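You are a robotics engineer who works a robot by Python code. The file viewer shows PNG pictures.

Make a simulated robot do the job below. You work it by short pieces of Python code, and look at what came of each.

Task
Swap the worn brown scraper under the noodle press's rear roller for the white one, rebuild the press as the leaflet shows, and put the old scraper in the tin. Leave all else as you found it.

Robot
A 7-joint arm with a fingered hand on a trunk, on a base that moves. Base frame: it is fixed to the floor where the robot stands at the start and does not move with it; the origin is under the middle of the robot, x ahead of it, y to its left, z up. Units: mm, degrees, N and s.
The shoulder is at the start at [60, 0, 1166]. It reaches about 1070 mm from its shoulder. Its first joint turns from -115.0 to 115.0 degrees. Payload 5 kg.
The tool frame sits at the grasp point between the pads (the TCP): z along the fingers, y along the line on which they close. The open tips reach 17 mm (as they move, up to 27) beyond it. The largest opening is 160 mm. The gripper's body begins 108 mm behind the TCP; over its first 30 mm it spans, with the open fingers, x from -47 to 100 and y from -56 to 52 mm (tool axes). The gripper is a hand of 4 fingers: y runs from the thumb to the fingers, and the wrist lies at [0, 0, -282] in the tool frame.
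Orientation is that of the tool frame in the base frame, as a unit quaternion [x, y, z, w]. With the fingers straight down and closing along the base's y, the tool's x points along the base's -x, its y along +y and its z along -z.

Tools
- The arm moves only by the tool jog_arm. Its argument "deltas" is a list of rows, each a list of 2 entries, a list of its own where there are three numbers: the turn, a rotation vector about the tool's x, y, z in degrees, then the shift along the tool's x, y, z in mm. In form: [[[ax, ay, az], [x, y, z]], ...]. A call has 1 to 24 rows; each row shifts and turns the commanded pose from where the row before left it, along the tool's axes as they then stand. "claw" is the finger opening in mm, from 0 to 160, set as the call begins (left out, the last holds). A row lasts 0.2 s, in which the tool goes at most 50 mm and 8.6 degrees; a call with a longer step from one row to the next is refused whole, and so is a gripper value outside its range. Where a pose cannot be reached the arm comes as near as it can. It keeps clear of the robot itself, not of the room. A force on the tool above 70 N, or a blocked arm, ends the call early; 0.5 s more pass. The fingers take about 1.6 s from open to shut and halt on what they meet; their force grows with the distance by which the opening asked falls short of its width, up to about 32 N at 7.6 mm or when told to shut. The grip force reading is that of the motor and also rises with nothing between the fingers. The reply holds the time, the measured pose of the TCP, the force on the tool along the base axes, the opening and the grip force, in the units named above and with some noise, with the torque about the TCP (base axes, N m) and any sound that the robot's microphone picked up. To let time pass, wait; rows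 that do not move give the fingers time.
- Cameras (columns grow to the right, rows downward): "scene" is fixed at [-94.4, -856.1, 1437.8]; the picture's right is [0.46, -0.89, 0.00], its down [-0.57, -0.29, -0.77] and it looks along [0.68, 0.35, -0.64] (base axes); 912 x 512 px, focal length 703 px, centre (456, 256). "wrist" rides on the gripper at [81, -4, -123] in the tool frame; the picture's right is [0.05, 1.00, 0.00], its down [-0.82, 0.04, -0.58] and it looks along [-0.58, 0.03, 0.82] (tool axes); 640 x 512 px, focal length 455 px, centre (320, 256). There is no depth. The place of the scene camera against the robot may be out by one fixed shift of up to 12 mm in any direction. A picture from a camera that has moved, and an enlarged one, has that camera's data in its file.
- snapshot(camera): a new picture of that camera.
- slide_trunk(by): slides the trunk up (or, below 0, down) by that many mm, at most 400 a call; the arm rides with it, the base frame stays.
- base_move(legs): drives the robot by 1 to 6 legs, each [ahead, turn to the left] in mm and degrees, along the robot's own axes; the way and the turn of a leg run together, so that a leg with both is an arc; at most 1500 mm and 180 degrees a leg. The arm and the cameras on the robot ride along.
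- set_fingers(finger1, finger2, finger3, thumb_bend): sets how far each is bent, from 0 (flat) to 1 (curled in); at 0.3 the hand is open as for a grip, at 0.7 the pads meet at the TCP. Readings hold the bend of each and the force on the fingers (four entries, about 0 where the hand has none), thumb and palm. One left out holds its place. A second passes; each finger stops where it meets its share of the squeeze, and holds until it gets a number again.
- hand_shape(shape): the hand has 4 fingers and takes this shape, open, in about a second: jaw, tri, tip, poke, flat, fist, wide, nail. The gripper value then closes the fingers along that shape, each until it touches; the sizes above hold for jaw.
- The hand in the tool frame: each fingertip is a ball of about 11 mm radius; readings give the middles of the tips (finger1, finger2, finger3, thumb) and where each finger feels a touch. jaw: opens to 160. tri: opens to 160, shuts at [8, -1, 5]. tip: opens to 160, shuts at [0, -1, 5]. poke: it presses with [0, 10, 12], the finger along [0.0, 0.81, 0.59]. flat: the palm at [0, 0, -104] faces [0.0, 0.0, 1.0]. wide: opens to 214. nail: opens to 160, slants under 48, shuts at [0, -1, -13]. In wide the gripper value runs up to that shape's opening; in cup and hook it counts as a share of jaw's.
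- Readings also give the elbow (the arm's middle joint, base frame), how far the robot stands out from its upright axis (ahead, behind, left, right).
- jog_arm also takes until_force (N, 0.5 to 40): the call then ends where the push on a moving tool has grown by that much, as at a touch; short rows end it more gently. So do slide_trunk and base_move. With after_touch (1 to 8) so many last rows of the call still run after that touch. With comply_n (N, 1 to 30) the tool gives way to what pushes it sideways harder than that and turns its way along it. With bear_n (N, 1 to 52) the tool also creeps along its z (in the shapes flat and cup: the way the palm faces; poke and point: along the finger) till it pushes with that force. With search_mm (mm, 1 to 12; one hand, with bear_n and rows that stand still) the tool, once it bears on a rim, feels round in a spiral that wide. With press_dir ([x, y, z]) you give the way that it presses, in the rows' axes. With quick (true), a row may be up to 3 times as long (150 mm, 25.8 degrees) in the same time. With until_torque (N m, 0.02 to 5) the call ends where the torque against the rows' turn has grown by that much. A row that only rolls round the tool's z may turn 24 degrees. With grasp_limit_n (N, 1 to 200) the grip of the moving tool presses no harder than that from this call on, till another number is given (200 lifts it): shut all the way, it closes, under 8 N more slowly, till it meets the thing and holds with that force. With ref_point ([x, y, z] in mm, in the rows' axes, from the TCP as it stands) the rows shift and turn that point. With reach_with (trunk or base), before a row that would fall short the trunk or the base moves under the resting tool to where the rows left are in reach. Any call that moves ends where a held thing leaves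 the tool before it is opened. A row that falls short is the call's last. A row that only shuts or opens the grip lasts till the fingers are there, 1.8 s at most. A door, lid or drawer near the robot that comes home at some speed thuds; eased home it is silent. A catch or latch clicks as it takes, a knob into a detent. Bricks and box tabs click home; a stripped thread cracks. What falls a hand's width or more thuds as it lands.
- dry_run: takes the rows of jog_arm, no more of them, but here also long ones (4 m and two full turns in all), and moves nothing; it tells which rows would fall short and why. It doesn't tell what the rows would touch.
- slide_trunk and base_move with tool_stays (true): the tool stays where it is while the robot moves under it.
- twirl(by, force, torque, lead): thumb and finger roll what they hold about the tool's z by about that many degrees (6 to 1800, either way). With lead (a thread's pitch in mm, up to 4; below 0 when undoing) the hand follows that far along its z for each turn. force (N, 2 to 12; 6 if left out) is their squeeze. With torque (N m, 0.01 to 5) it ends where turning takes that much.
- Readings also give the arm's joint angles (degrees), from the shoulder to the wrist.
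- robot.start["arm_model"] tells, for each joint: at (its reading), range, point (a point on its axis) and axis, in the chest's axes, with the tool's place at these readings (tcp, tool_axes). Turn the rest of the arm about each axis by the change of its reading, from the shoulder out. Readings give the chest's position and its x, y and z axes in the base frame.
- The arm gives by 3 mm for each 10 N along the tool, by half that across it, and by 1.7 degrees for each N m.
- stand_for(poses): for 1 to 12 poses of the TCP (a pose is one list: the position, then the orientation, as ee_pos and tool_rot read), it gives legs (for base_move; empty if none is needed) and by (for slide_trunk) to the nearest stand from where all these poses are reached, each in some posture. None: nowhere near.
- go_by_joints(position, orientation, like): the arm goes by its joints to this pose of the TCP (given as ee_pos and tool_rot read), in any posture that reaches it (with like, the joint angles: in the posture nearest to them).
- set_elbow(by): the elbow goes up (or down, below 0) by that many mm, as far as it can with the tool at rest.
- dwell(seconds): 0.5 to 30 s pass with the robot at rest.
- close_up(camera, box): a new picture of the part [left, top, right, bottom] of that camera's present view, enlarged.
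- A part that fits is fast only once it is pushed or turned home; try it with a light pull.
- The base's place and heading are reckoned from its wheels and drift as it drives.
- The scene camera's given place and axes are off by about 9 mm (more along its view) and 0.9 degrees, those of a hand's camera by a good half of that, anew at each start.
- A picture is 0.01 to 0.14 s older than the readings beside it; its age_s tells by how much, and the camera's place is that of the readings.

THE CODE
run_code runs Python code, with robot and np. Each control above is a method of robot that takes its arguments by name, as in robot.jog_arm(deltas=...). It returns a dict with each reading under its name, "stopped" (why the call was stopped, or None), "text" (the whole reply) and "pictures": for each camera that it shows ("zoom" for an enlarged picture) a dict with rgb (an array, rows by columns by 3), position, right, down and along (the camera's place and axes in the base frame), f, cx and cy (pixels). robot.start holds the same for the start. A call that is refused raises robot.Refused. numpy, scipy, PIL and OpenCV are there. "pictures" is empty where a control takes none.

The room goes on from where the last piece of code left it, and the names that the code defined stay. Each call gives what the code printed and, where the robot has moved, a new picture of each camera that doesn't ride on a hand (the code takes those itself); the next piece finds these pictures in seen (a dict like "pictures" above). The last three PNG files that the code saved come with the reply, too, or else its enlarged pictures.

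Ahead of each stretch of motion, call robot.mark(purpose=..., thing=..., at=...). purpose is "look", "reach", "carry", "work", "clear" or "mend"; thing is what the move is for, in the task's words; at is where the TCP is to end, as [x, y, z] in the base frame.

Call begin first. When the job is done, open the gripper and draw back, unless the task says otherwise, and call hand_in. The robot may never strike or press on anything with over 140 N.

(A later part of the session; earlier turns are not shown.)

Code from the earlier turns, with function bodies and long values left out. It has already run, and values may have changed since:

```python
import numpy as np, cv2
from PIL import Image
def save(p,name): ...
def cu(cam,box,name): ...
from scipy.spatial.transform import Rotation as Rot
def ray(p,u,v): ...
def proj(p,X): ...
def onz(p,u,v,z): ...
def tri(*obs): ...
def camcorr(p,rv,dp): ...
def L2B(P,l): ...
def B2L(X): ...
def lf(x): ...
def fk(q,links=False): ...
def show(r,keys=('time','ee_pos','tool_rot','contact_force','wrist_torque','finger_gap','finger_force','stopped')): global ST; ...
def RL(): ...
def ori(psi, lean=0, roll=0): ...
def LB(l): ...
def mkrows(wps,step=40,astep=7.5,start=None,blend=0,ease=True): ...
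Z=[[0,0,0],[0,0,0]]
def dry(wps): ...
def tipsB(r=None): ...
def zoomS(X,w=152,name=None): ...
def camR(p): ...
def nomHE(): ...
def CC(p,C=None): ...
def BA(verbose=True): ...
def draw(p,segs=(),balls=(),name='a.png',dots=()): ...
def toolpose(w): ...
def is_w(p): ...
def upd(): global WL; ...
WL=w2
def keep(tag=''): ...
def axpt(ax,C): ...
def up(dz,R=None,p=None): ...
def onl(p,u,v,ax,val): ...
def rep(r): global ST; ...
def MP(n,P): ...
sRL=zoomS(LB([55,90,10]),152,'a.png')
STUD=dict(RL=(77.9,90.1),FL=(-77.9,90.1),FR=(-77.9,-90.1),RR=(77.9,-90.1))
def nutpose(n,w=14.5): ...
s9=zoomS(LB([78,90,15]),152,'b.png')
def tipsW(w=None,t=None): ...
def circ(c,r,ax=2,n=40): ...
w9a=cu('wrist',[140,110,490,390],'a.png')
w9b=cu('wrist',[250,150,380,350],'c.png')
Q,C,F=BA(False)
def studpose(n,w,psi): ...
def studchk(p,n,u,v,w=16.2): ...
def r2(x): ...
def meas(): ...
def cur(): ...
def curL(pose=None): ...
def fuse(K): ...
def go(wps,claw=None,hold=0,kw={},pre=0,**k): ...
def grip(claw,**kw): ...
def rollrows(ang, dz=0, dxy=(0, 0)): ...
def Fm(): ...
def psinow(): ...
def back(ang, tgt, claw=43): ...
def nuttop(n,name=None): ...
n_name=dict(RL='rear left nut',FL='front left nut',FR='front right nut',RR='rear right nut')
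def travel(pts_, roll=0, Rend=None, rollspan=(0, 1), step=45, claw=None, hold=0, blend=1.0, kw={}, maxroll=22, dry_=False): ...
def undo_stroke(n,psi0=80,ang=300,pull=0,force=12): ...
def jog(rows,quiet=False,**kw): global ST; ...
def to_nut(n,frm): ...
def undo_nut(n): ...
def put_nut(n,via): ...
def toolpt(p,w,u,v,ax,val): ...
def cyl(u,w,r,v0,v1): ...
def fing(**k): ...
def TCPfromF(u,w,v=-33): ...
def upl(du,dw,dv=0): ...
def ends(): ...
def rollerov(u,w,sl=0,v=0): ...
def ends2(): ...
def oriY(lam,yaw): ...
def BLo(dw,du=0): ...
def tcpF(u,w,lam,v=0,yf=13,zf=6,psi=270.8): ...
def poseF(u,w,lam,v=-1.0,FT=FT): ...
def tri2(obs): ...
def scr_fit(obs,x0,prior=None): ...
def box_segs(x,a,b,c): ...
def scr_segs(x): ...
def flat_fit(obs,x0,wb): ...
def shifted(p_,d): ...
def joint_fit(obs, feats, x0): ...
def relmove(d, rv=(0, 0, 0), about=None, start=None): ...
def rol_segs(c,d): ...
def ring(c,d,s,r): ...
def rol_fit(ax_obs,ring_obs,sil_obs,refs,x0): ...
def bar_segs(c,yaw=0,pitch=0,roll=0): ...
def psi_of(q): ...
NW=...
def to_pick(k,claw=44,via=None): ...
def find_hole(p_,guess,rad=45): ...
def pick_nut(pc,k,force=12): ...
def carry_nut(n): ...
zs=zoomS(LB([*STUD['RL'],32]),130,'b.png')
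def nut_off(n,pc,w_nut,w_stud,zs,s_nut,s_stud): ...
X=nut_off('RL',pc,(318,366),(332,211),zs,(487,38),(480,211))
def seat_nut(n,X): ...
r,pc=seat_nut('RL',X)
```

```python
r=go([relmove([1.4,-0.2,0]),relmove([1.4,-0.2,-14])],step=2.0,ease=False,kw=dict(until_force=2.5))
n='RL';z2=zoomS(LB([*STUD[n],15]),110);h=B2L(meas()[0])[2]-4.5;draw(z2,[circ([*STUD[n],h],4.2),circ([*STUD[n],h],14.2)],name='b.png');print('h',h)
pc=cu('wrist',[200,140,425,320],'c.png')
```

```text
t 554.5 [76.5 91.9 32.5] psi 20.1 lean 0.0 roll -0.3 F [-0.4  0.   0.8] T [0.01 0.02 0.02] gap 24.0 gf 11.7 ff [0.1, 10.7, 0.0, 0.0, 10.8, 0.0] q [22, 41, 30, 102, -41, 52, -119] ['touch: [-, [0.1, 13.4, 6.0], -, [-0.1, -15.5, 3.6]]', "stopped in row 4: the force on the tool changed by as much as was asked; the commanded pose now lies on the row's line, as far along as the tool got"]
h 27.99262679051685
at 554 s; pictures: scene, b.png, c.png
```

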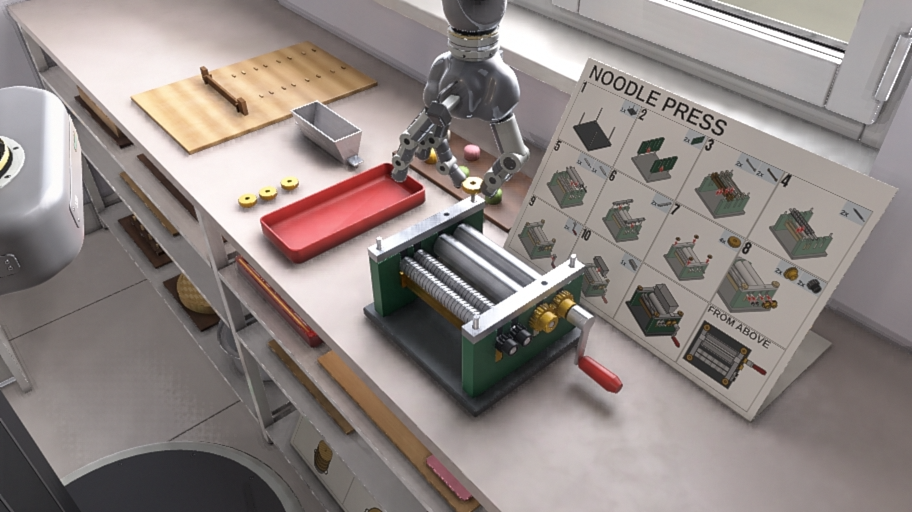

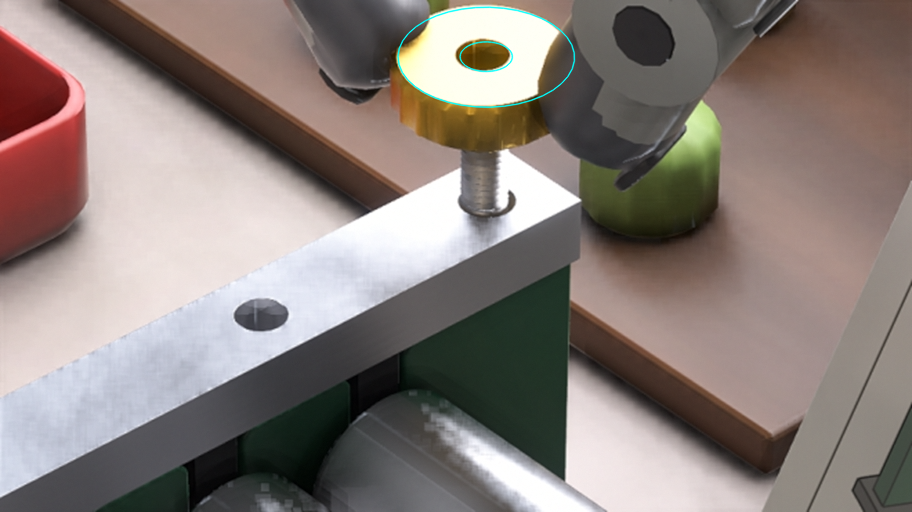

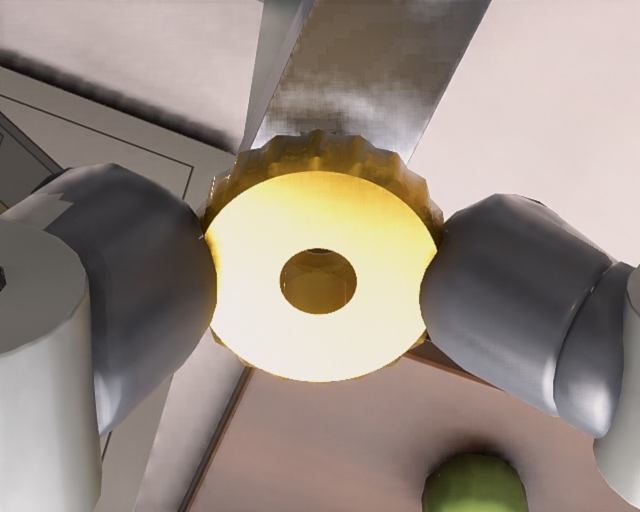

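```python
print(toolpt(pc,WL,318,281,2,4.3).round(1))
robot.mark(purpose='work',thing=n_name['RL'],at=LB([*STUD['RL'],19]).round(1).tolist())
r=jog([[[0,0,10],[0,0,0]]]*5+[Z],bear_n=3)
print(r['text'].split('\n')[-1])
z2=zoomS(LB([*STUD[n],15]),110);h=B2L(meas()[0])[2]-4.5;draw(z2,[circ([*STUD[n],h],4.2),circ([*STUD[n],h],14.2)],name='b.png');print('h',h)
pc=cu('wrist',[200,140,425,320],'c.png')
```

```text
[ 0.2 -1.8  4.3]
t 555.9 [78.1 91.9 29.6] psi 329.7 lean -0.0 roll 0.1 F [1.9 2.1 0.6] T [ 0.01 -0.03  0.  ] gap 23.1 gf 11.9 ff [0.0, 12.1, 0.1, 0.0, 9.7, 0.1] q [14, 39, 19, 101, -31, 49, -76] ['touch: [-, [0.4, 13.7, 6.2], -, [-0.2, -15.4, 4.3]]']
chest axes: [[0.7639, -0.6453, -0.0002], [0.6453, 0.7639, -0.0002], [0.0003, 0.0001, 1.0]]
h 25.068758495757947
at 556 s; pictures: scene, b.png, c.png
```

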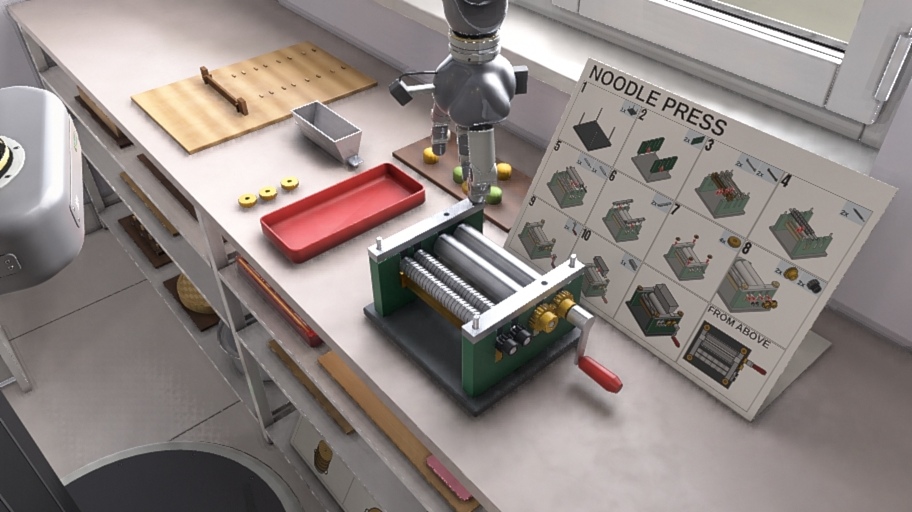

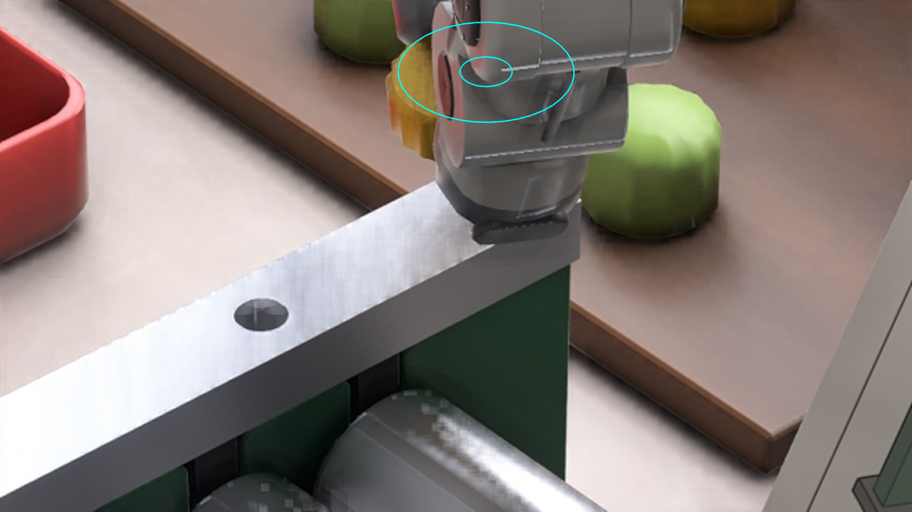

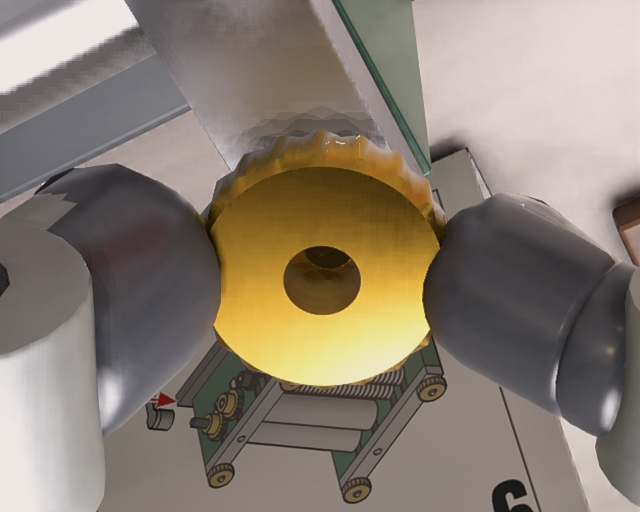

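```python
def screwrows(ang,dz=0,dxy=(0,0),yc=-1.4,first=0.55):
    # clockwise seen from above by ang, about the nut's axis at tool y=yc; dxy: local shift spread over the first rows
    n=int(np.ceil(ang/23.0));w=np.ones(n+1);w[0]=first;w[-1]=0.55;w/=w.sum();R=cur()[1];rows=[];c=np.array([0,yc,0.])
    for i,k in enumerate(w):
        Q=Rot.from_rotvec([0,0,np.radians(ang*k)]);d=RL().apply([dxy[0]/2 if i<2 else 0,dxy[1]/2 if i<2 else 0,dz*k])
        rows.append([[0,0,float(ang*k)],(c-Q.apply(c)+R.inv().apply(d)).round(3).tolist()]);R=R*Q
    return rows
rows=screwrows(psinow()-55,dxy=(0.6,0.6));print(max(np.linalg.norm(r_[1]) for r_ in rows),max(r_[0][2] for r_ in rows))
try:
    r=jog(rows+[Z],bear_n=2.5)
    z2=zoomS(LB([*STUD[n],15]),110);h=B2L(meas()[0])[2]-4.5;draw(z2,[circ([*STUD[n],h],4.2),circ([*STUD[n],h],14.2)],name='b.png');print('h',h)
    pc=cu('wrist',[200,140,425,320],'c.png')
except robot.Refused as e: print(e)
```

```text
0.6399023362982823 22.70357428814297
t 560.1 [77.1 91.8 22.8] psi 55.0 lean -0.3 roll -0.0 F [0.6 2.6 2.4] T [ 0.04 -0.04  0.02] gap 23.2 gf 11.7 ff [0.0, 11.3, 0.1, 0.1, 10.7, 0.0] q [-37, 50, -48, 102, 32, 59, 148] ['touch: [-, [0.1, 11.1, 6.5], -, [0.2, -15.0, 4.5]]']
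h 18.324524816299345
at 560 s; pictures: scene, b.png, c.png
```

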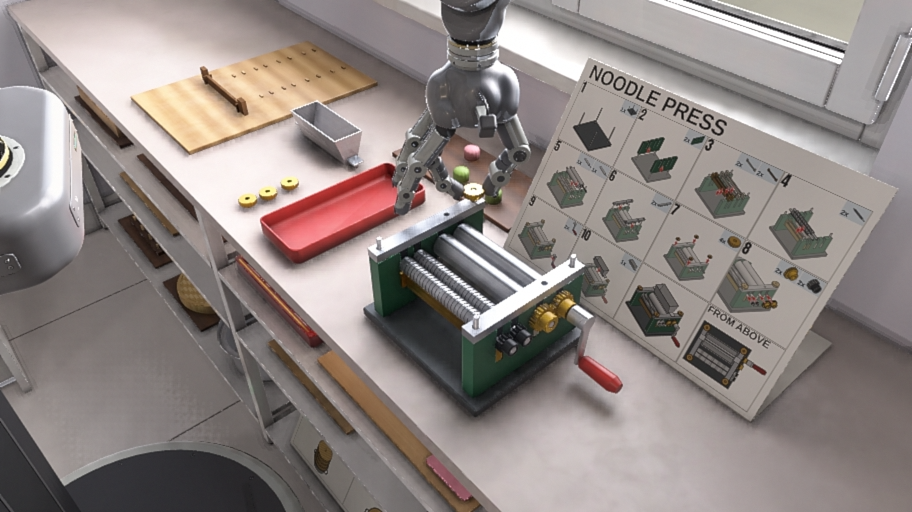

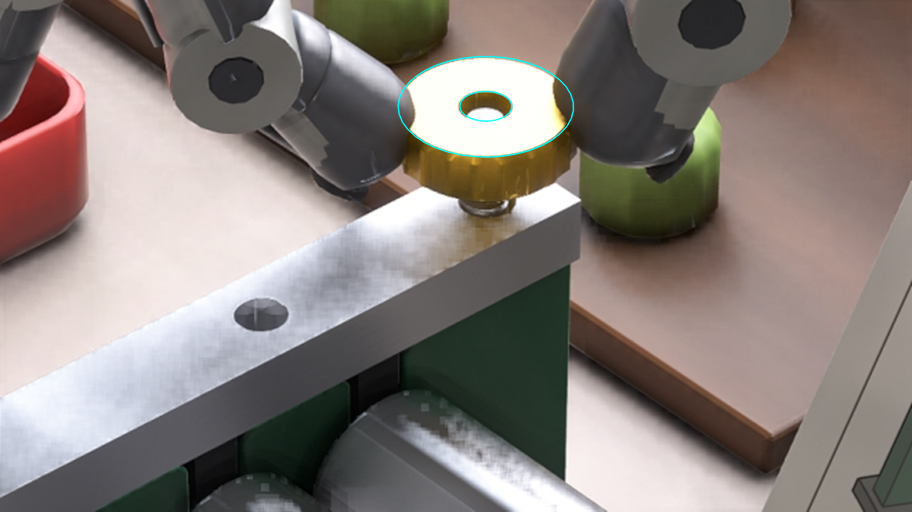

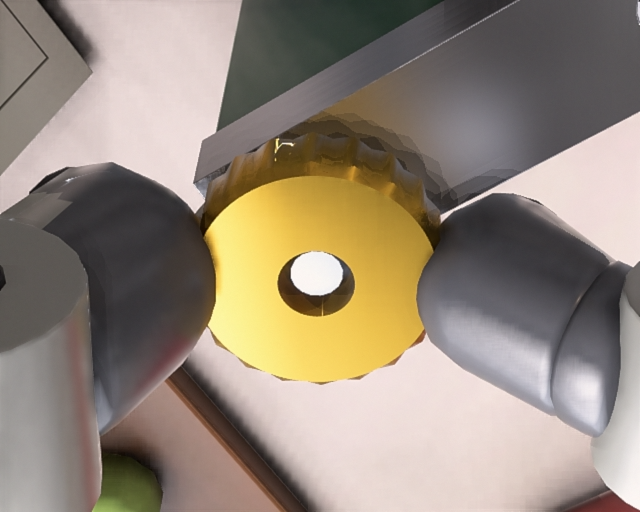

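```python
AX2={'RL':(78.3,91.0),'FL':(-77.9,90.5),'FR':(-77.9,-89.8),'RR':(77.8,-89.8)}
def rollto(psi,tgt,claw=42,yc=-1.4,sign=1):
    # open, then roll to psi (sign +1: anticlockwise) ending with the pinch centre on tgt
    ang=((psi-psinow())*sign)%360;Rn=ori(psi);T=np.array(tgt,float)-RL().inv().apply(Rn.apply([0,yc,0]));d=T-B2L(cur()[0])
    rows=rollrows(sign*ang,dz=d[2],dxy=d[:2])
    R=cur()[1]*Rot.from_rotvec([0,0,np.radians(-sign*ang)]);e=np.degrees((R.inv()*Rn).as_rotvec())
    if np.abs(e[:2]).max()>0.25: rows.append([[float(e[0]),float(e[1]),0],[0,0,0]])
    return jog([Z]+rows,claw=claw,quiet=True)
def screw_stroke(n,top,ang=325,force=12,tq=None):
    h0=max(top+2.6,19.6+0.3);dz=max(-1.25*ang/360,19.5-h0)
    rollto(20,[*AX2[n],h0]);a=curL()[0]
    kw=dict(until_torque=tq) if tq else {}
    t0=ST['time'];r=jog([Z]+screwrows(ang,dz=dz,first=0.35),claw=0,grasp_limit_n=force,quiet=True,**kw)
    if r['stopped']: pass
    print(n,'t',t0,r['time'],'start',a,'end',*curL(),'F',Fm().round(1),'Tz',r['wrist_torque'][2],'gap',r['finger_gap'],r['finger forces'],[l for l in r['text'].split('\n') if 'sound' in l or 'hear' in l or 'stop' in l])
    return r
def nutpic(n,top,name=None):
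    z2=zoomS(LB([*STUD[n],12]),110);draw(z2,[circ([*STUD[n],top],4.2),circ([*STUD[n],top],14.2)],name='t.png');im=np.asarray(Image.open('t.png'))[0:300,300:660]
    if name: Image.fromarray(im).save(name)
    return im
ims=[]
for top in (18.3,17.2):
    r=screw_stroke('RL',top);ims.append(nutpic('RL',top-1.13))
Image.fromarray(np.hstack(ims)).save('a.png');pc=cu('wrist',[200,140,425,320],'c.png')
```

```text
RL t 565.2 569.8 start [77.5 92.8 20.1] end [76.2 91.7 18. ] psi 55.1 lean 0.1 roll -0.1 F [1.5 0.1 0.9] Tz 0.03 gap 24.5 [0.0, 9.9, 0.1, 0.0, 10.9, 0.0] []
RL t 574.2 578.6 start [77.7 92.9 19.3] end [76.5 91.3 17.1] psi 55.1 lean -0.1 roll -0.2 F [ 2.4 -1.5 -0.4] Tz 0.08 gap 24.8 [0.0, 8.4, 0.0, 0.1, 11.3, 0.0] []
at 579 s; pictures: scene, t.png, a.png, c.png
```

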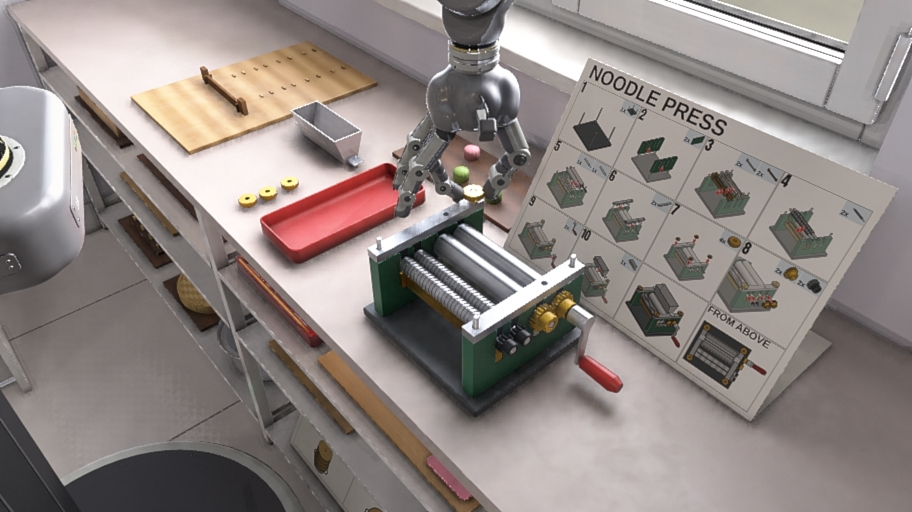

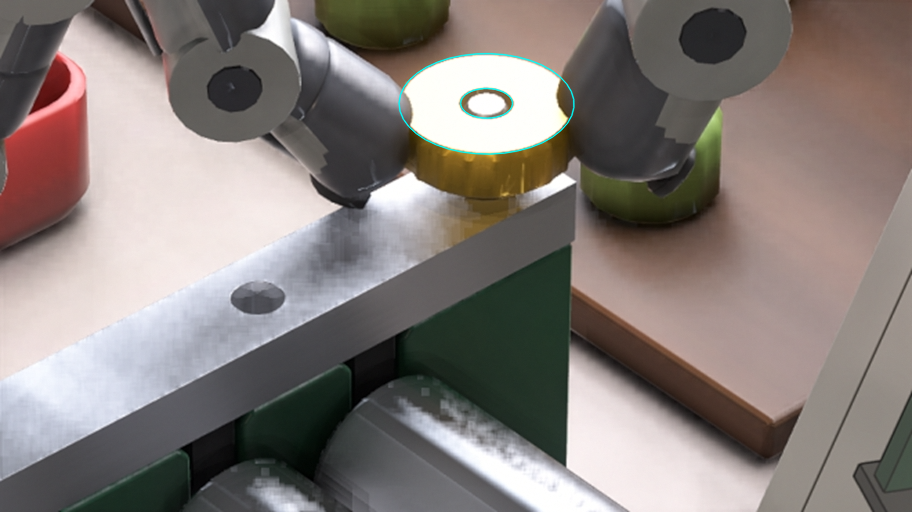

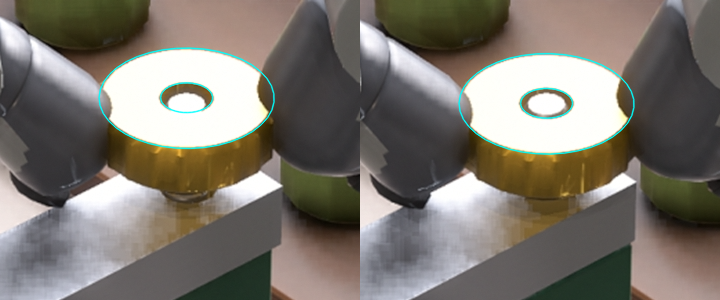

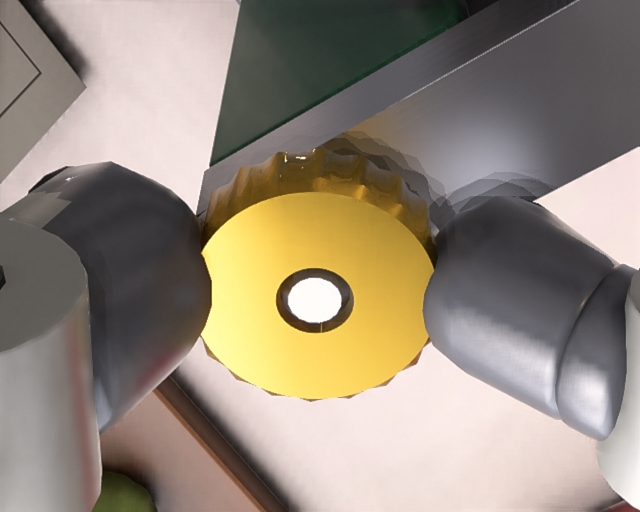

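```python
def screw_stroke(n,top,ang=325,force=12,tq=None,hmin=20.6):
    h0=max(top+3.2,hmin);dz=0
    rollto(20,[*AX2[n],h0]);a=curL()[0]
    kw=dict(until_torque=tq) if tq else {}
    t0=ST['time'];r=jog([Z]+screwrows(ang,dz=dz,first=0.35),claw=0,grasp_limit_n=force,quiet=True,**kw)
    print(n,'t',t0,r['time'],'start',a,'end',*curL(),'F',Fm().round(1),'Tz',r['wrist_torque'][2],'gap',r['finger_gap'],r['finger forces'],[l for l in r['text'].split('\n') if 'sound' in l or 'hear' in l or 'stop' in l])
    return r
ims=[]
r=screw_stroke('RL',16.1,tq=0.14);ims.append(nutpic('RL',14.95))
if not r['stopped']:
    r=screw_stroke('RL',14.95,tq=0.12,hmin=20.2);ims.append(nutpic('RL',14.2))
Image.fromarray(np.hstack(ims)).save('a.png');pc=cu('wrist',[200,140,425,320],'c.png')
```

```text
RL t 583.1 587.9 start [75.7 92.  18.7] end [76.1 90.9 20.3] psi 55.4 lean 0.1 roll -0.1 F [-0.7 -1.1 -0.9] Tz 0.0 gap 23.9 [0.1, 9.0, 0.1, 0.1, 8.3, 0.1] []
RL t 592.4 597.0 start [76.8 92.1 19. ] end [76.4 92.3 18.3] psi 55.4 lean 0.1 roll -0.0 F [ 1.8 -2.2  1.4] Tz 0.04 gap 25.0 [0.0, 8.9, 0.0, 0.0, 11.4, 0.0] []
at 597 s; pictures: scene, t.png, a.png, c.png
```

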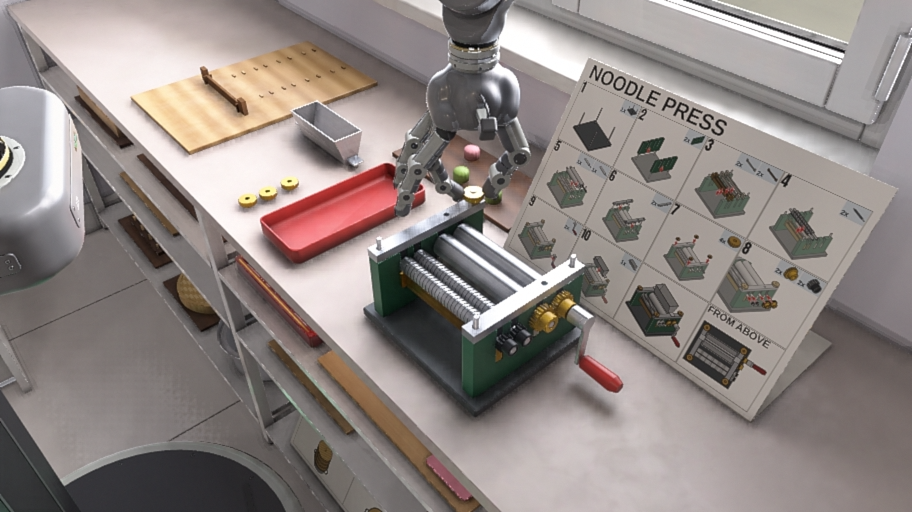

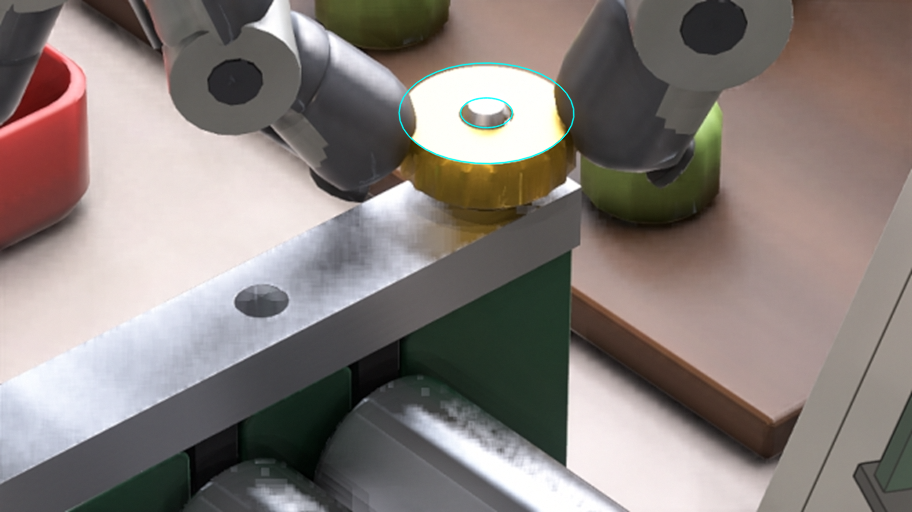

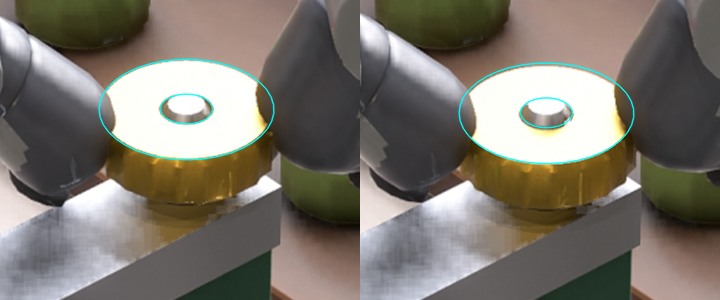

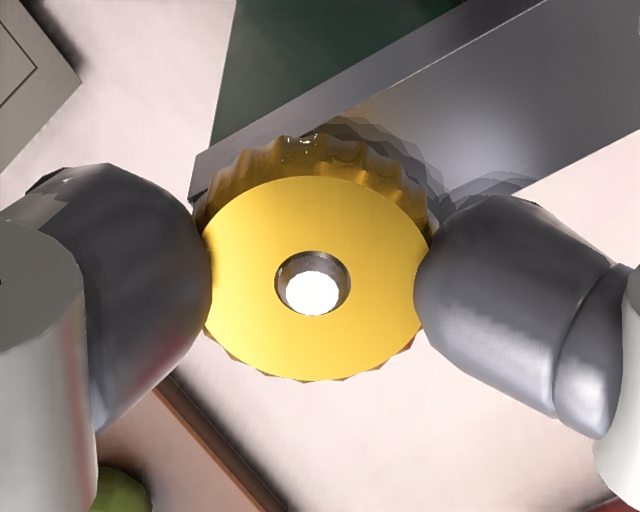

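```python
def crop_at(p_,X,half=14,S=400):
    q=CC(p_);c=proj(q,LB(X));s=q['f']/np.linalg.norm(LB(X)-q['position']);k=S/(2*half*s)
    M=np.array([[k,0,S/2-k*c[0]],[0,k,S/2-k*c[1]]]);return cv2.warpAffine(np.asarray(p_['rgb']).astype(np.uint8),M,(S,S),flags=cv2.INTER_CUBIC)
znow=zoomS(LB([*STUD['RL'],12]),152)
for nm in ('sRL','s8','s9','s1','s2','s3','sA','sB','s3z','s4z','s2t'):
    p_=globals()[nm];print(nm,round(p_['f']),proj(CC(p_),LB([*STUD['RL'],14])).round())
Image.fromarray(np.hstack([crop_at(p_,[*STUD['RL'],11],22) for p_ in (sRL,s9,znow)])).save('a.png')
```

```text
sRL 4217 [553. 114.]
s8 1943 [432. 387.]
s9 4217 [477. 177.]
s1 4220 [ 711. -138.]
s2 4220 [ 201. -588.]
s3 4220 [ -99. -258.]
sA 3132 [605.  75.]
sB 1440 [412.  45.]
s3z 3207 [381.  21.]
s4z 3207 [386.  33.]
s2t 3773 [443. 299.]
at 597 s; pictures: a.png
```

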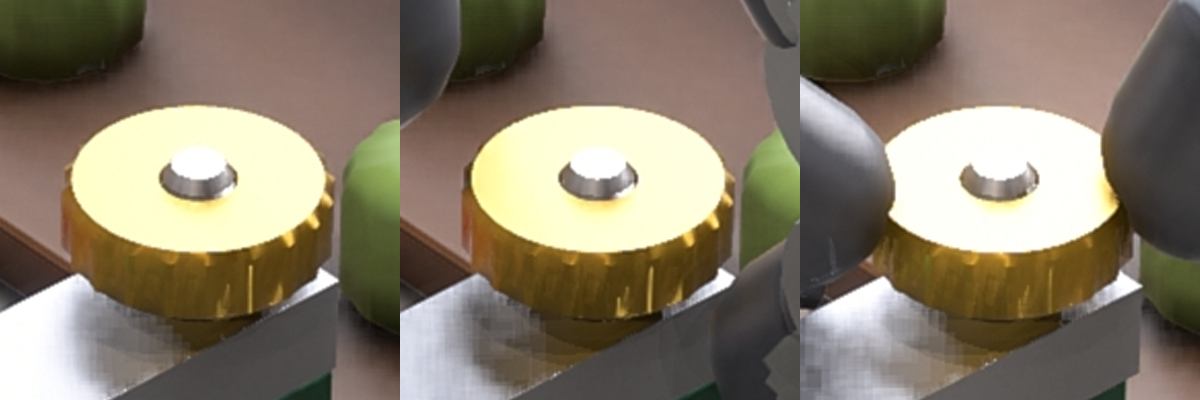

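```python
n='RL'
rollto(220,[*AX2[n],20.5]);print(curL())
r=jog([[[0,0,0],[0,0,2.2]]]*2,quiet=True);print(curL())
r=jog([Z,Z],claw=0,grasp_limit_n=22);print(r.get('touch'))
p0_=cu('wrist',[200,140,425,320]);ims=[np.asarray(p0_['rgb'])]
c_=np.array([0,-1.4,0]);Q=Rot.from_rotvec([0,0,np.radians(5)]);row=[[0,0,5],(c_-Q.apply(c_)).round(3).tolist()]
r=jog([row]*16,until_torque=0.15)
ims.append(np.asarray(cu('wrist',[200,140,425,320])['rgb']));Image.fromarray(np.hstack(ims).astype(np.uint8)).save('a.png')
```

```text
(array([79.9, 89.6, 19.8]), 'psi 220.9 lean 0.0 roll -0.1')
(array([78.4, 89.1, 15.7]), 'psi 220.5 lean 0.1 roll -0.1')
t 602.8 [78.8 90.8 14.8] psi 220.5 lean 0.1 roll -0.0 Fm [-0.6  0.6 -0.2] T [-0.07 -0.02  0.05] gap 24.9 gf 21.5 ff [0.0, 18.4, 0.0, 0.1, 20.0, 0.1] q [-6, 39, -7, 101, -6, 46, 16] ['touch: [-, [-0.8, 14.1, 5.4], -, [0.7, -13.8, 3.1]]']
[None, [-0.8, 14.1, 5.4], None, [0.7, -13.8, 3.1]]
Traceback (most recent call last):
  File "code180", line 5, in <module>
    p0_=cu('wrist',[200,140,425,320]);ims=[np.asarray(p0_['rgb'])]
TypeError: cu() missing 1 required positional argument: 'name'
at 603 s; pictures: scene
```

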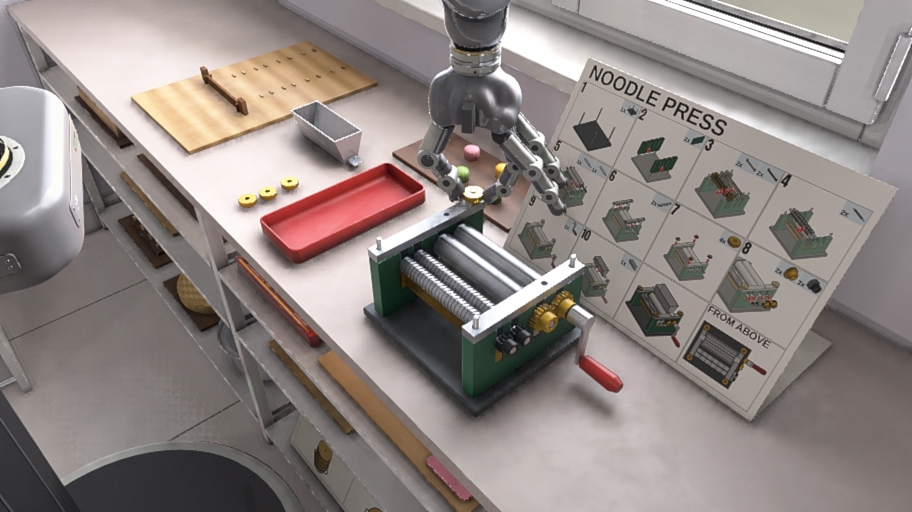

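```python
p0_=cu('wrist',[200,140,425,320],'t.png');ims=[np.asarray(p0_['rgb'])]
c_=np.array([0,0,0]);Q=Rot.from_rotvec([0,0,np.radians(5)]);row=[[0,0,5],[0,0,0]]
r=jog([row]*16,until_torque=0.16)
ims.append(np.asarray(cu('wrist',[200,140,425,320],'t.png')['rgb']));Image.fromarray(np.hstack(ims).astype(np.uint8)).save('a.png');print(r.get('touch'),r['fingertips'])
```

```text
t 607.0 [78.4 90.5 14.6] psi 141.3 lean 0.4 roll -0.3 F [0.4 1.6 0.5] T [-0.15  0.05  0.2 ] gap 22.9 gf 22.3 ff [0.1, 16.7, 0.0, 0.1, 18.0, 0.0] q [-21, 42, -26, 101, 12, 50, 80] ['touch: [-, [-4.3, 15.8, 12.6], -, [1.0, -14.5, 3.3]]', 'stopped in row 16: the torque grew by the amount asked; the commanded pose is now the measured one']
[None, [-4.3, 15.8, 12.6], None, [1.0, -14.5, 3.3]] [[30.1, 94.6, 3.7], [0.5, 18.8, 5.4], [-30.3, 94.2, 5.0], [0.3, -21.7, 3.0]]
at 607 s; pictures: scene, t.png, a.png
```

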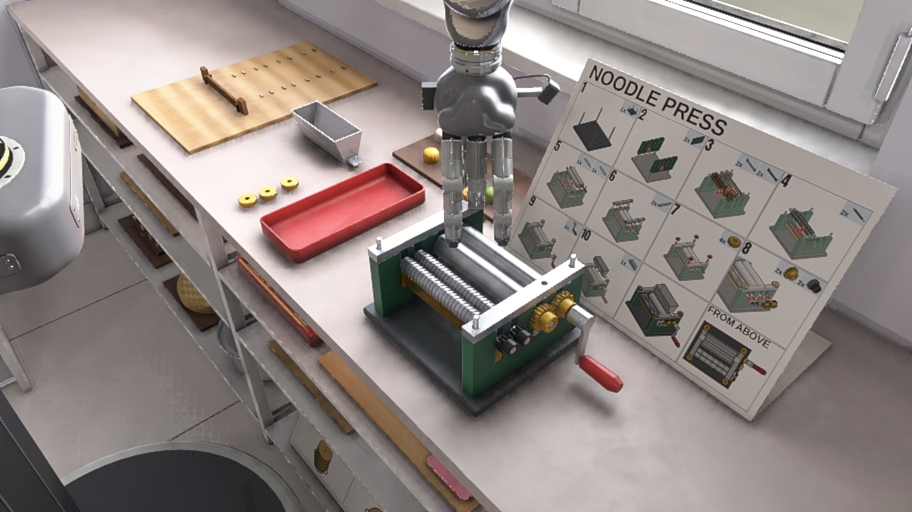

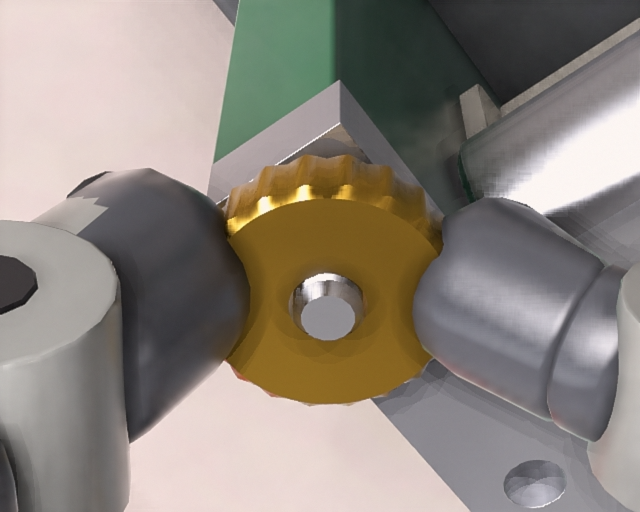

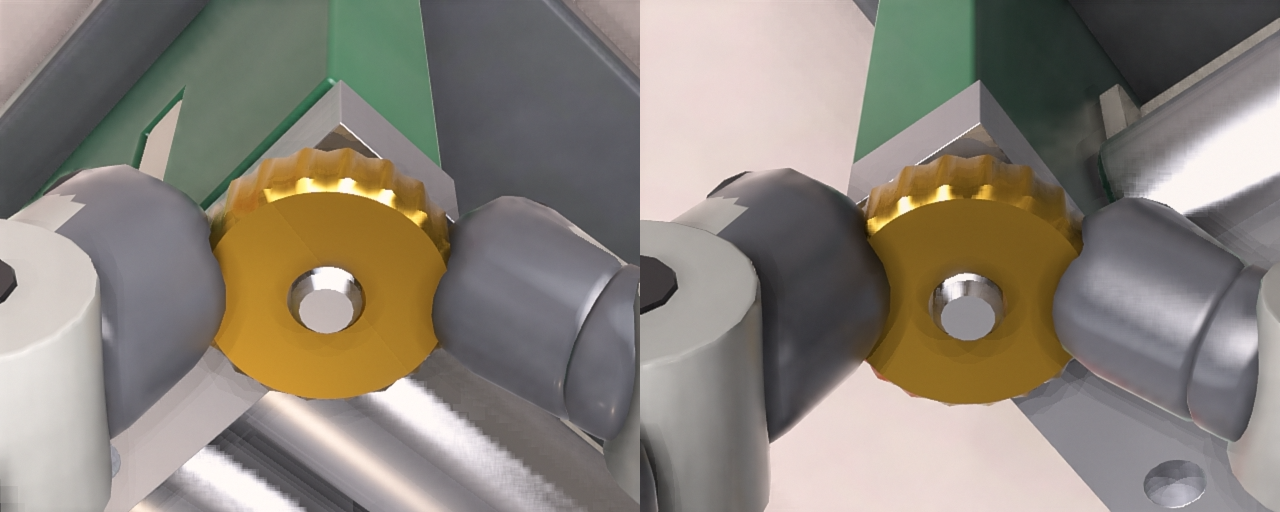

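```python
ph=cu('wrist',[262,205,368.67,290.33],'a.png')
for nm in ('w8a','w8b','w8c','w9a','w9b','w9','w10','wa','wb','w13','w14'):
    p_=globals()[nm];print(nm,round(p_['f']),proj(CC(p_),LB([*STUD['RL'],14])).round(),curL(toolpose(p_)))
save(w9a,'b.png');save(w9b,'c.png')
```

```text
w8a 1164 [216. 293.] (array([78.6, 88.1, 90.5]), 'psi 179.8 lean -0.0 roll -0.1')
w8b 1455 [ 238. -305.] (array([78.6, 88.1, 90.5]), 'psi 179.8 lean -0.0 roll -0.1')
w8c 647 [177. 149.] (array([78.6, 88.1, 90.5]), 'psi 179.8 lean -0.0 roll -0.1')
w9a 831 [317. 235.] (array([76.9, 88.9, 17.4]), 'psi 179.9 lean -0.1 roll 0.1')
w9b 1164 [316. 226.] (array([76.9, 88.9, 17.4]), 'psi 179.9 lean -0.1 roll 0.1')
w9 455 [314. 238.] (array([76.9, 88.9, 17.4]), 'psi 179.9 lean -0.1 roll 0.1')
w10 455 [335. 280.] (array([ 75.2, 102.8,  12.4]), 'psi 252.0 lean 0.1 roll 3.0')
wa 1078 [318. 228.] (array([77. , 89.5, 19.5]), 'psi 149.8 lean -0.2 roll 0.0')
wb 1078 [411. 820.] (array([ 76.4, -87.8,  33.9]), 'psi 80.2 lean -0.1 roll -0.2')
w13 455 [320. 206.] (array([79.1, 89.9, 38.6]), 'psi 19.8 lean -0.0 roll -0.1')
w14 455 [-5025.   894.] (array([  21.1,  450. , -105.8]), 'psi 10.2 lean 0.2 roll 0.1')
at 607 s; pictures: a.png, b.png, c.png
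```

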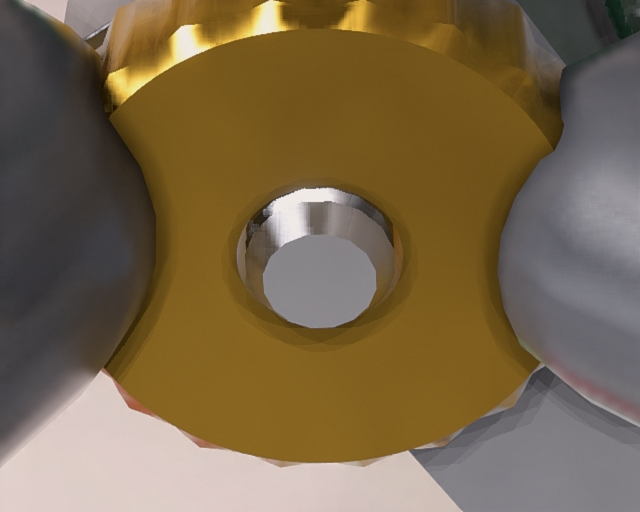

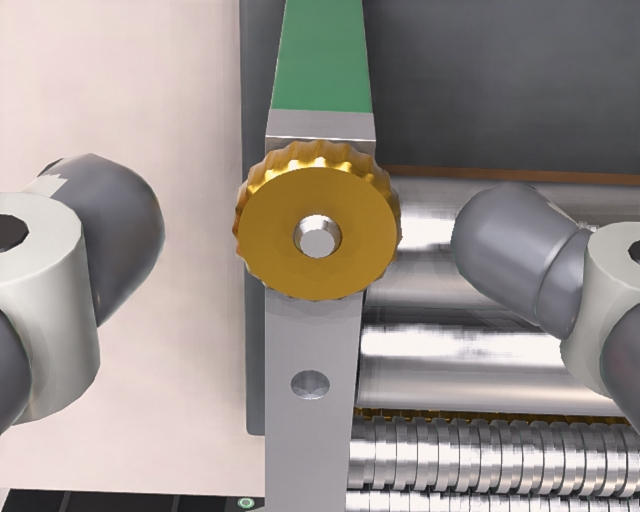

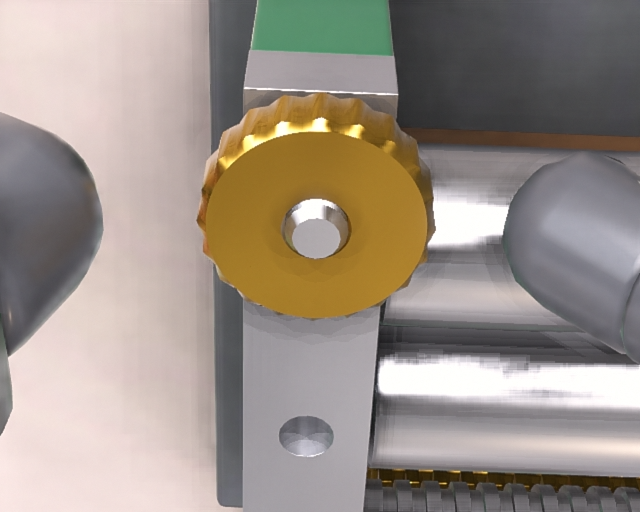

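```python
def protr(p_,xc,yt,yb,ys,h=14):
    a=onl(p_,xc,yt,2,h);b=onl(p_,xc,yb,2,h);c=(a+b)/2;hs=np.linspace(h-6,h+5,1101)
    Y=proj(CC(p_),LB(np.c_[np.full(len(hs),c[0]),np.full(len(hs),c[1]),hs]))[:,1];return round(float(np.interp(ys,Y,hs)-h),2),round(float(np.linalg.norm(a-b)),2)
def edges(p_,x,y0,y1):
    im=np.asarray(p_['rgb']).astype(float)[:,x-3:x+4].mean(1);g=np.abs(np.diff(im,axis=0)).sum(1)[y0:y1];i=g.argmax();s=slice(max(i-2,0),i+3);return y0+(np.arange(len(g))[s]*g[s]).sum()/g[s].sum()+0.5
E=[edges(ph,320,24,36),edges(ph,320,456,468),edges(ph,320,229,240),edges(ph,320,322,334)];print(np.round(E,1),protr(ph,320,E[0],E[1],(E[2]+E[3])/2))
E=[edges(w9b,317,128,136),edges(w9b,317,313,320),edges(w9b,317,214,222),edges(w9b,317,254,262)];print(np.round(E,1),protr(w9b,317,E[0],E[1],(E[2]+E[3])/2))
E=[edges(p0_,326,188,197),edges(p0_,326,394,403),edges(p0_,326,285,294),edges(p0_,326,329,338)];print(np.round(E,1),protr(p0_,326,E[0],E[1],(E[2]+E[3])/2))
E=[edges(pc,313,172,181),edges(pc,313,375,385),edges(pc,313,267,275),edges(pc,313,311,320)];print(np.round(E,1),protr(pc,313,E[0],E[1],(E[2]+E[3])/2))
```

```text
[ 28.3 462.4 234.1 327.7] (2.19, 27.43)
[131.4 318.  218.2 258. ] (1.91, 27.64)
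[191.4 398.4 288.5 332.9] (2.0, 27.4)
[175.3 381.1 270.6 314.9] (1.86, 27.69)
at 607 s; pictures: none, as the robot has not moved
```

```python
rollto(222,[*AX2[n],16.8]);print(curL())
znow=zoomS(LB([*STUD['RL'],12]),152)
r=jog([Z,Z,Z],claw=0,grasp_limit_n=22);print(r.get('touch'))
r=jog([[[0,0,6],[0,0,0]]]*12,until_torque=0.10);print(r.get('touch'))
ph=cu('wrist',[262,205,368.67,290.33],'a.png')
Image.fromarray(np.hstack([crop_at(p_,[*STUD['RL'],11],22) for p_ in (sRL,znow)])).save('b.png')
```

```text
(array([79.5, 88. , 16.1]), 'psi 221.9 lean -0.2 roll 0.4')
t 611.5 [78.8 89.6 15.9] psi 221.9 lean -0.2 roll 0.3 Fm [-0.9  0.7  0.2] T [ 0.01 -0.01  0.12] gap 24.9 gf 22.4 ff [0.0, 19.1, 0.0, 0.0, 21.6, 0.0] q [-5, 39, -5, 101, -6, 46, 15] ['touch: [-, [-1.1, 14.0, 5.8], -, [1.9, -16.5, 4.4]]']
[None, [-1.1, 14.0, 5.8], None, [1.9, -16.5, 4.4]]
t 614.9 [78.4 88.8 16.8] psi 155.5 lean 0.1 roll 0.3 F [-1.2 -0.1 -0.9] T [-0.01 -0.03  0.17] gap 24.2 gf 22.3 ff [0.0, 19.5, 0.0, 0.1, 19.5, 0.0] q [-18, 41, -22, 101, 9, 49, 68] ['touch: [-, [0.9, 13.5, 4.7], -, [0.9, -15.3, 4.0]]', 'stopped in row 12: the torque grew by the amount asked; the commanded pose is now the measured one']
[None, [0.9, 13.5, 4.7], None, [0.9, -15.3, 4.0]]
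at 615 s; pictures: scene, a.png, b.png
```

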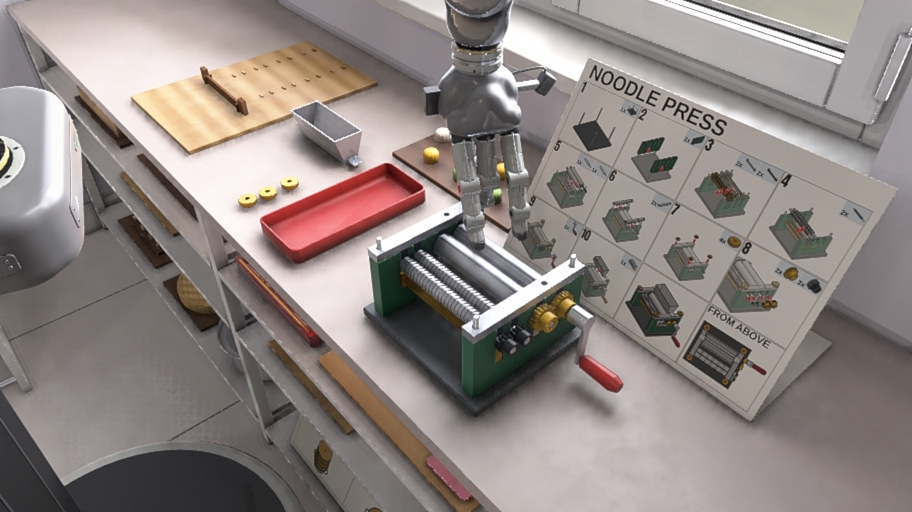

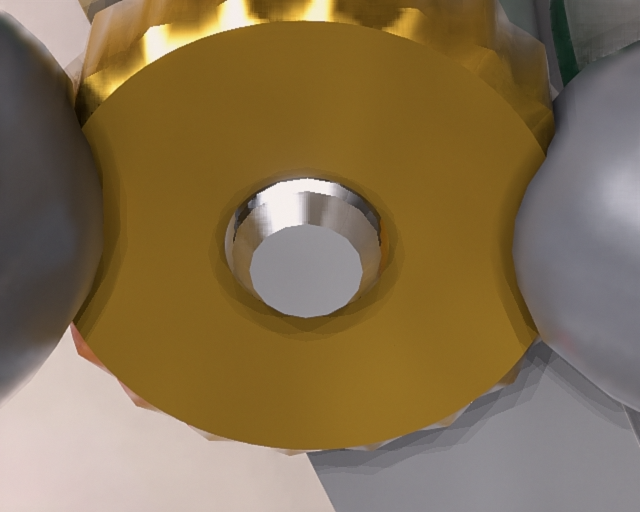

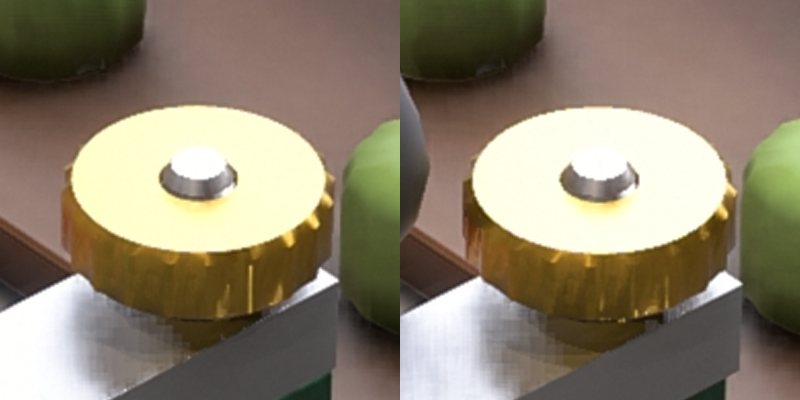

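```python
E=[edges(ph,306,15,27),edges(ph,306,443,454),edges(ph,306,219,230),edges(ph,306,311,323)];print(np.round(E,1),protr(ph,306,E[0],E[1],(E[2]+E[3])/2))
def nut_h(p_,n,hs=np.arange(13,15.01,0.05)):
    # best height of the top face's outline in a scene picture (near and far edge)
    im=np.asarray(p_['rgb']).astype(np.float32).sum(2);gy=cv2.Sobel(cv2.GaussianBlur(im,(0,0),0.8),cv2.CV_32F,0,1);q=CC(p_);out=[]
    o=B2L(q['position'])[:2]-np.array(STUD[n]);a0=np.arctan2(o[1],o[0])
    for off,sg in ((0,-1),(np.pi,1)):
        th=a0+off+np.linspace(-0.5,0.5,25);sc=[]
        for h in hs:
            U=proj(q,LB(np.c_[STUD[n][0]+13.8*np.cos(th),STUD[n][1]+13.8*np.sin(th),np.full(25,h)])).astype(np.float32)
            sc.append(sg*cv2.remap(gy,U[None,:,0],U[None,:,1],cv2.INTER_CUBIC).mean())
        out.append(hs[np.argmax(sc)])
    return np.round(out,2),round(float(np.mean(out)),2)
for nm in ('sRL','s9','znow'): print(nm,nut_h(globals()[nm],'RL'))
```

```text
[ 20.3 449.8 221.2 317.2] (2.14, 27.66)
sRL (array([13.85, 14.  ]), 13.93)
s9 (array([13.85, 14.05]), 13.95)
znow (array([13.65, 13.85]), 13.75)
at 615 s; pictures: none, as the robot has not moved
```

```python
def measavg(n=10):
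    P_=[toolpose(robot.snapshot(camera='wrist')['pictures']['wrist'])[0] for _ in range(n)];P_=np.array([B2L(p_) for p_ in P_]);return P_.mean(0),P_.std(0)
print(measavg(8))
robot.mark(purpose='clear',thing=n_name['RL'],at=LB([*STUD['RL'],55]).round(1).tolist())
r=jog([Z,[[0,0,0],[0,0,-12]],[[0,0,0],[0,0,-22]]],claw=44)
pc=to_pick('FL',via=[(70,130,70,35)])
draw(pc,[circ([*NW['FL'][:2],-110],14),circ([*NW['FL'][:2],-110],4.2)],name='a.png')
znow=zoomS(LB([*STUD['RL'],12]),152);print(nut_h(znow,'RL'))
Image.fromarray(np.hstack([crop_at(p_,[*STUD['RL'],11],22) for p_ in (sRL,znow)])).save('b.png')
```

```text
(array([78.73, 88.53, 16.95]), array([0., 0., 0.]))
t 616.8 [78.7 88.5 50.6] psi 155.5 lean 0.0 roll 0.3 F [-1.2 -0.8  0.6] T [-0.01  0.01  0.03] gap 44.7 gf 0.1 ff [0.0, 0.1, 0.0, 0.1, 0.0, 0.1] q [-19, 38, -24, 101, 7, 53, 68] []
t 620.5 [-15.6 452.8 -82.6] psi 9.9 lean -0.2 roll 0.1 Fm [ 0.3  0.3 -0.5] T [0.01 0.03 0.02] gap 44.8 gf 0.1 ff [0.1, 0.0, 0.1, 0.0, 0.0, 0.0] q [-26, 46, 19, 114, -41, 29, -55] []
(array([13.6, 13.8]), 13.7)
at 620 s; pictures: scene, a.png, b.png
```

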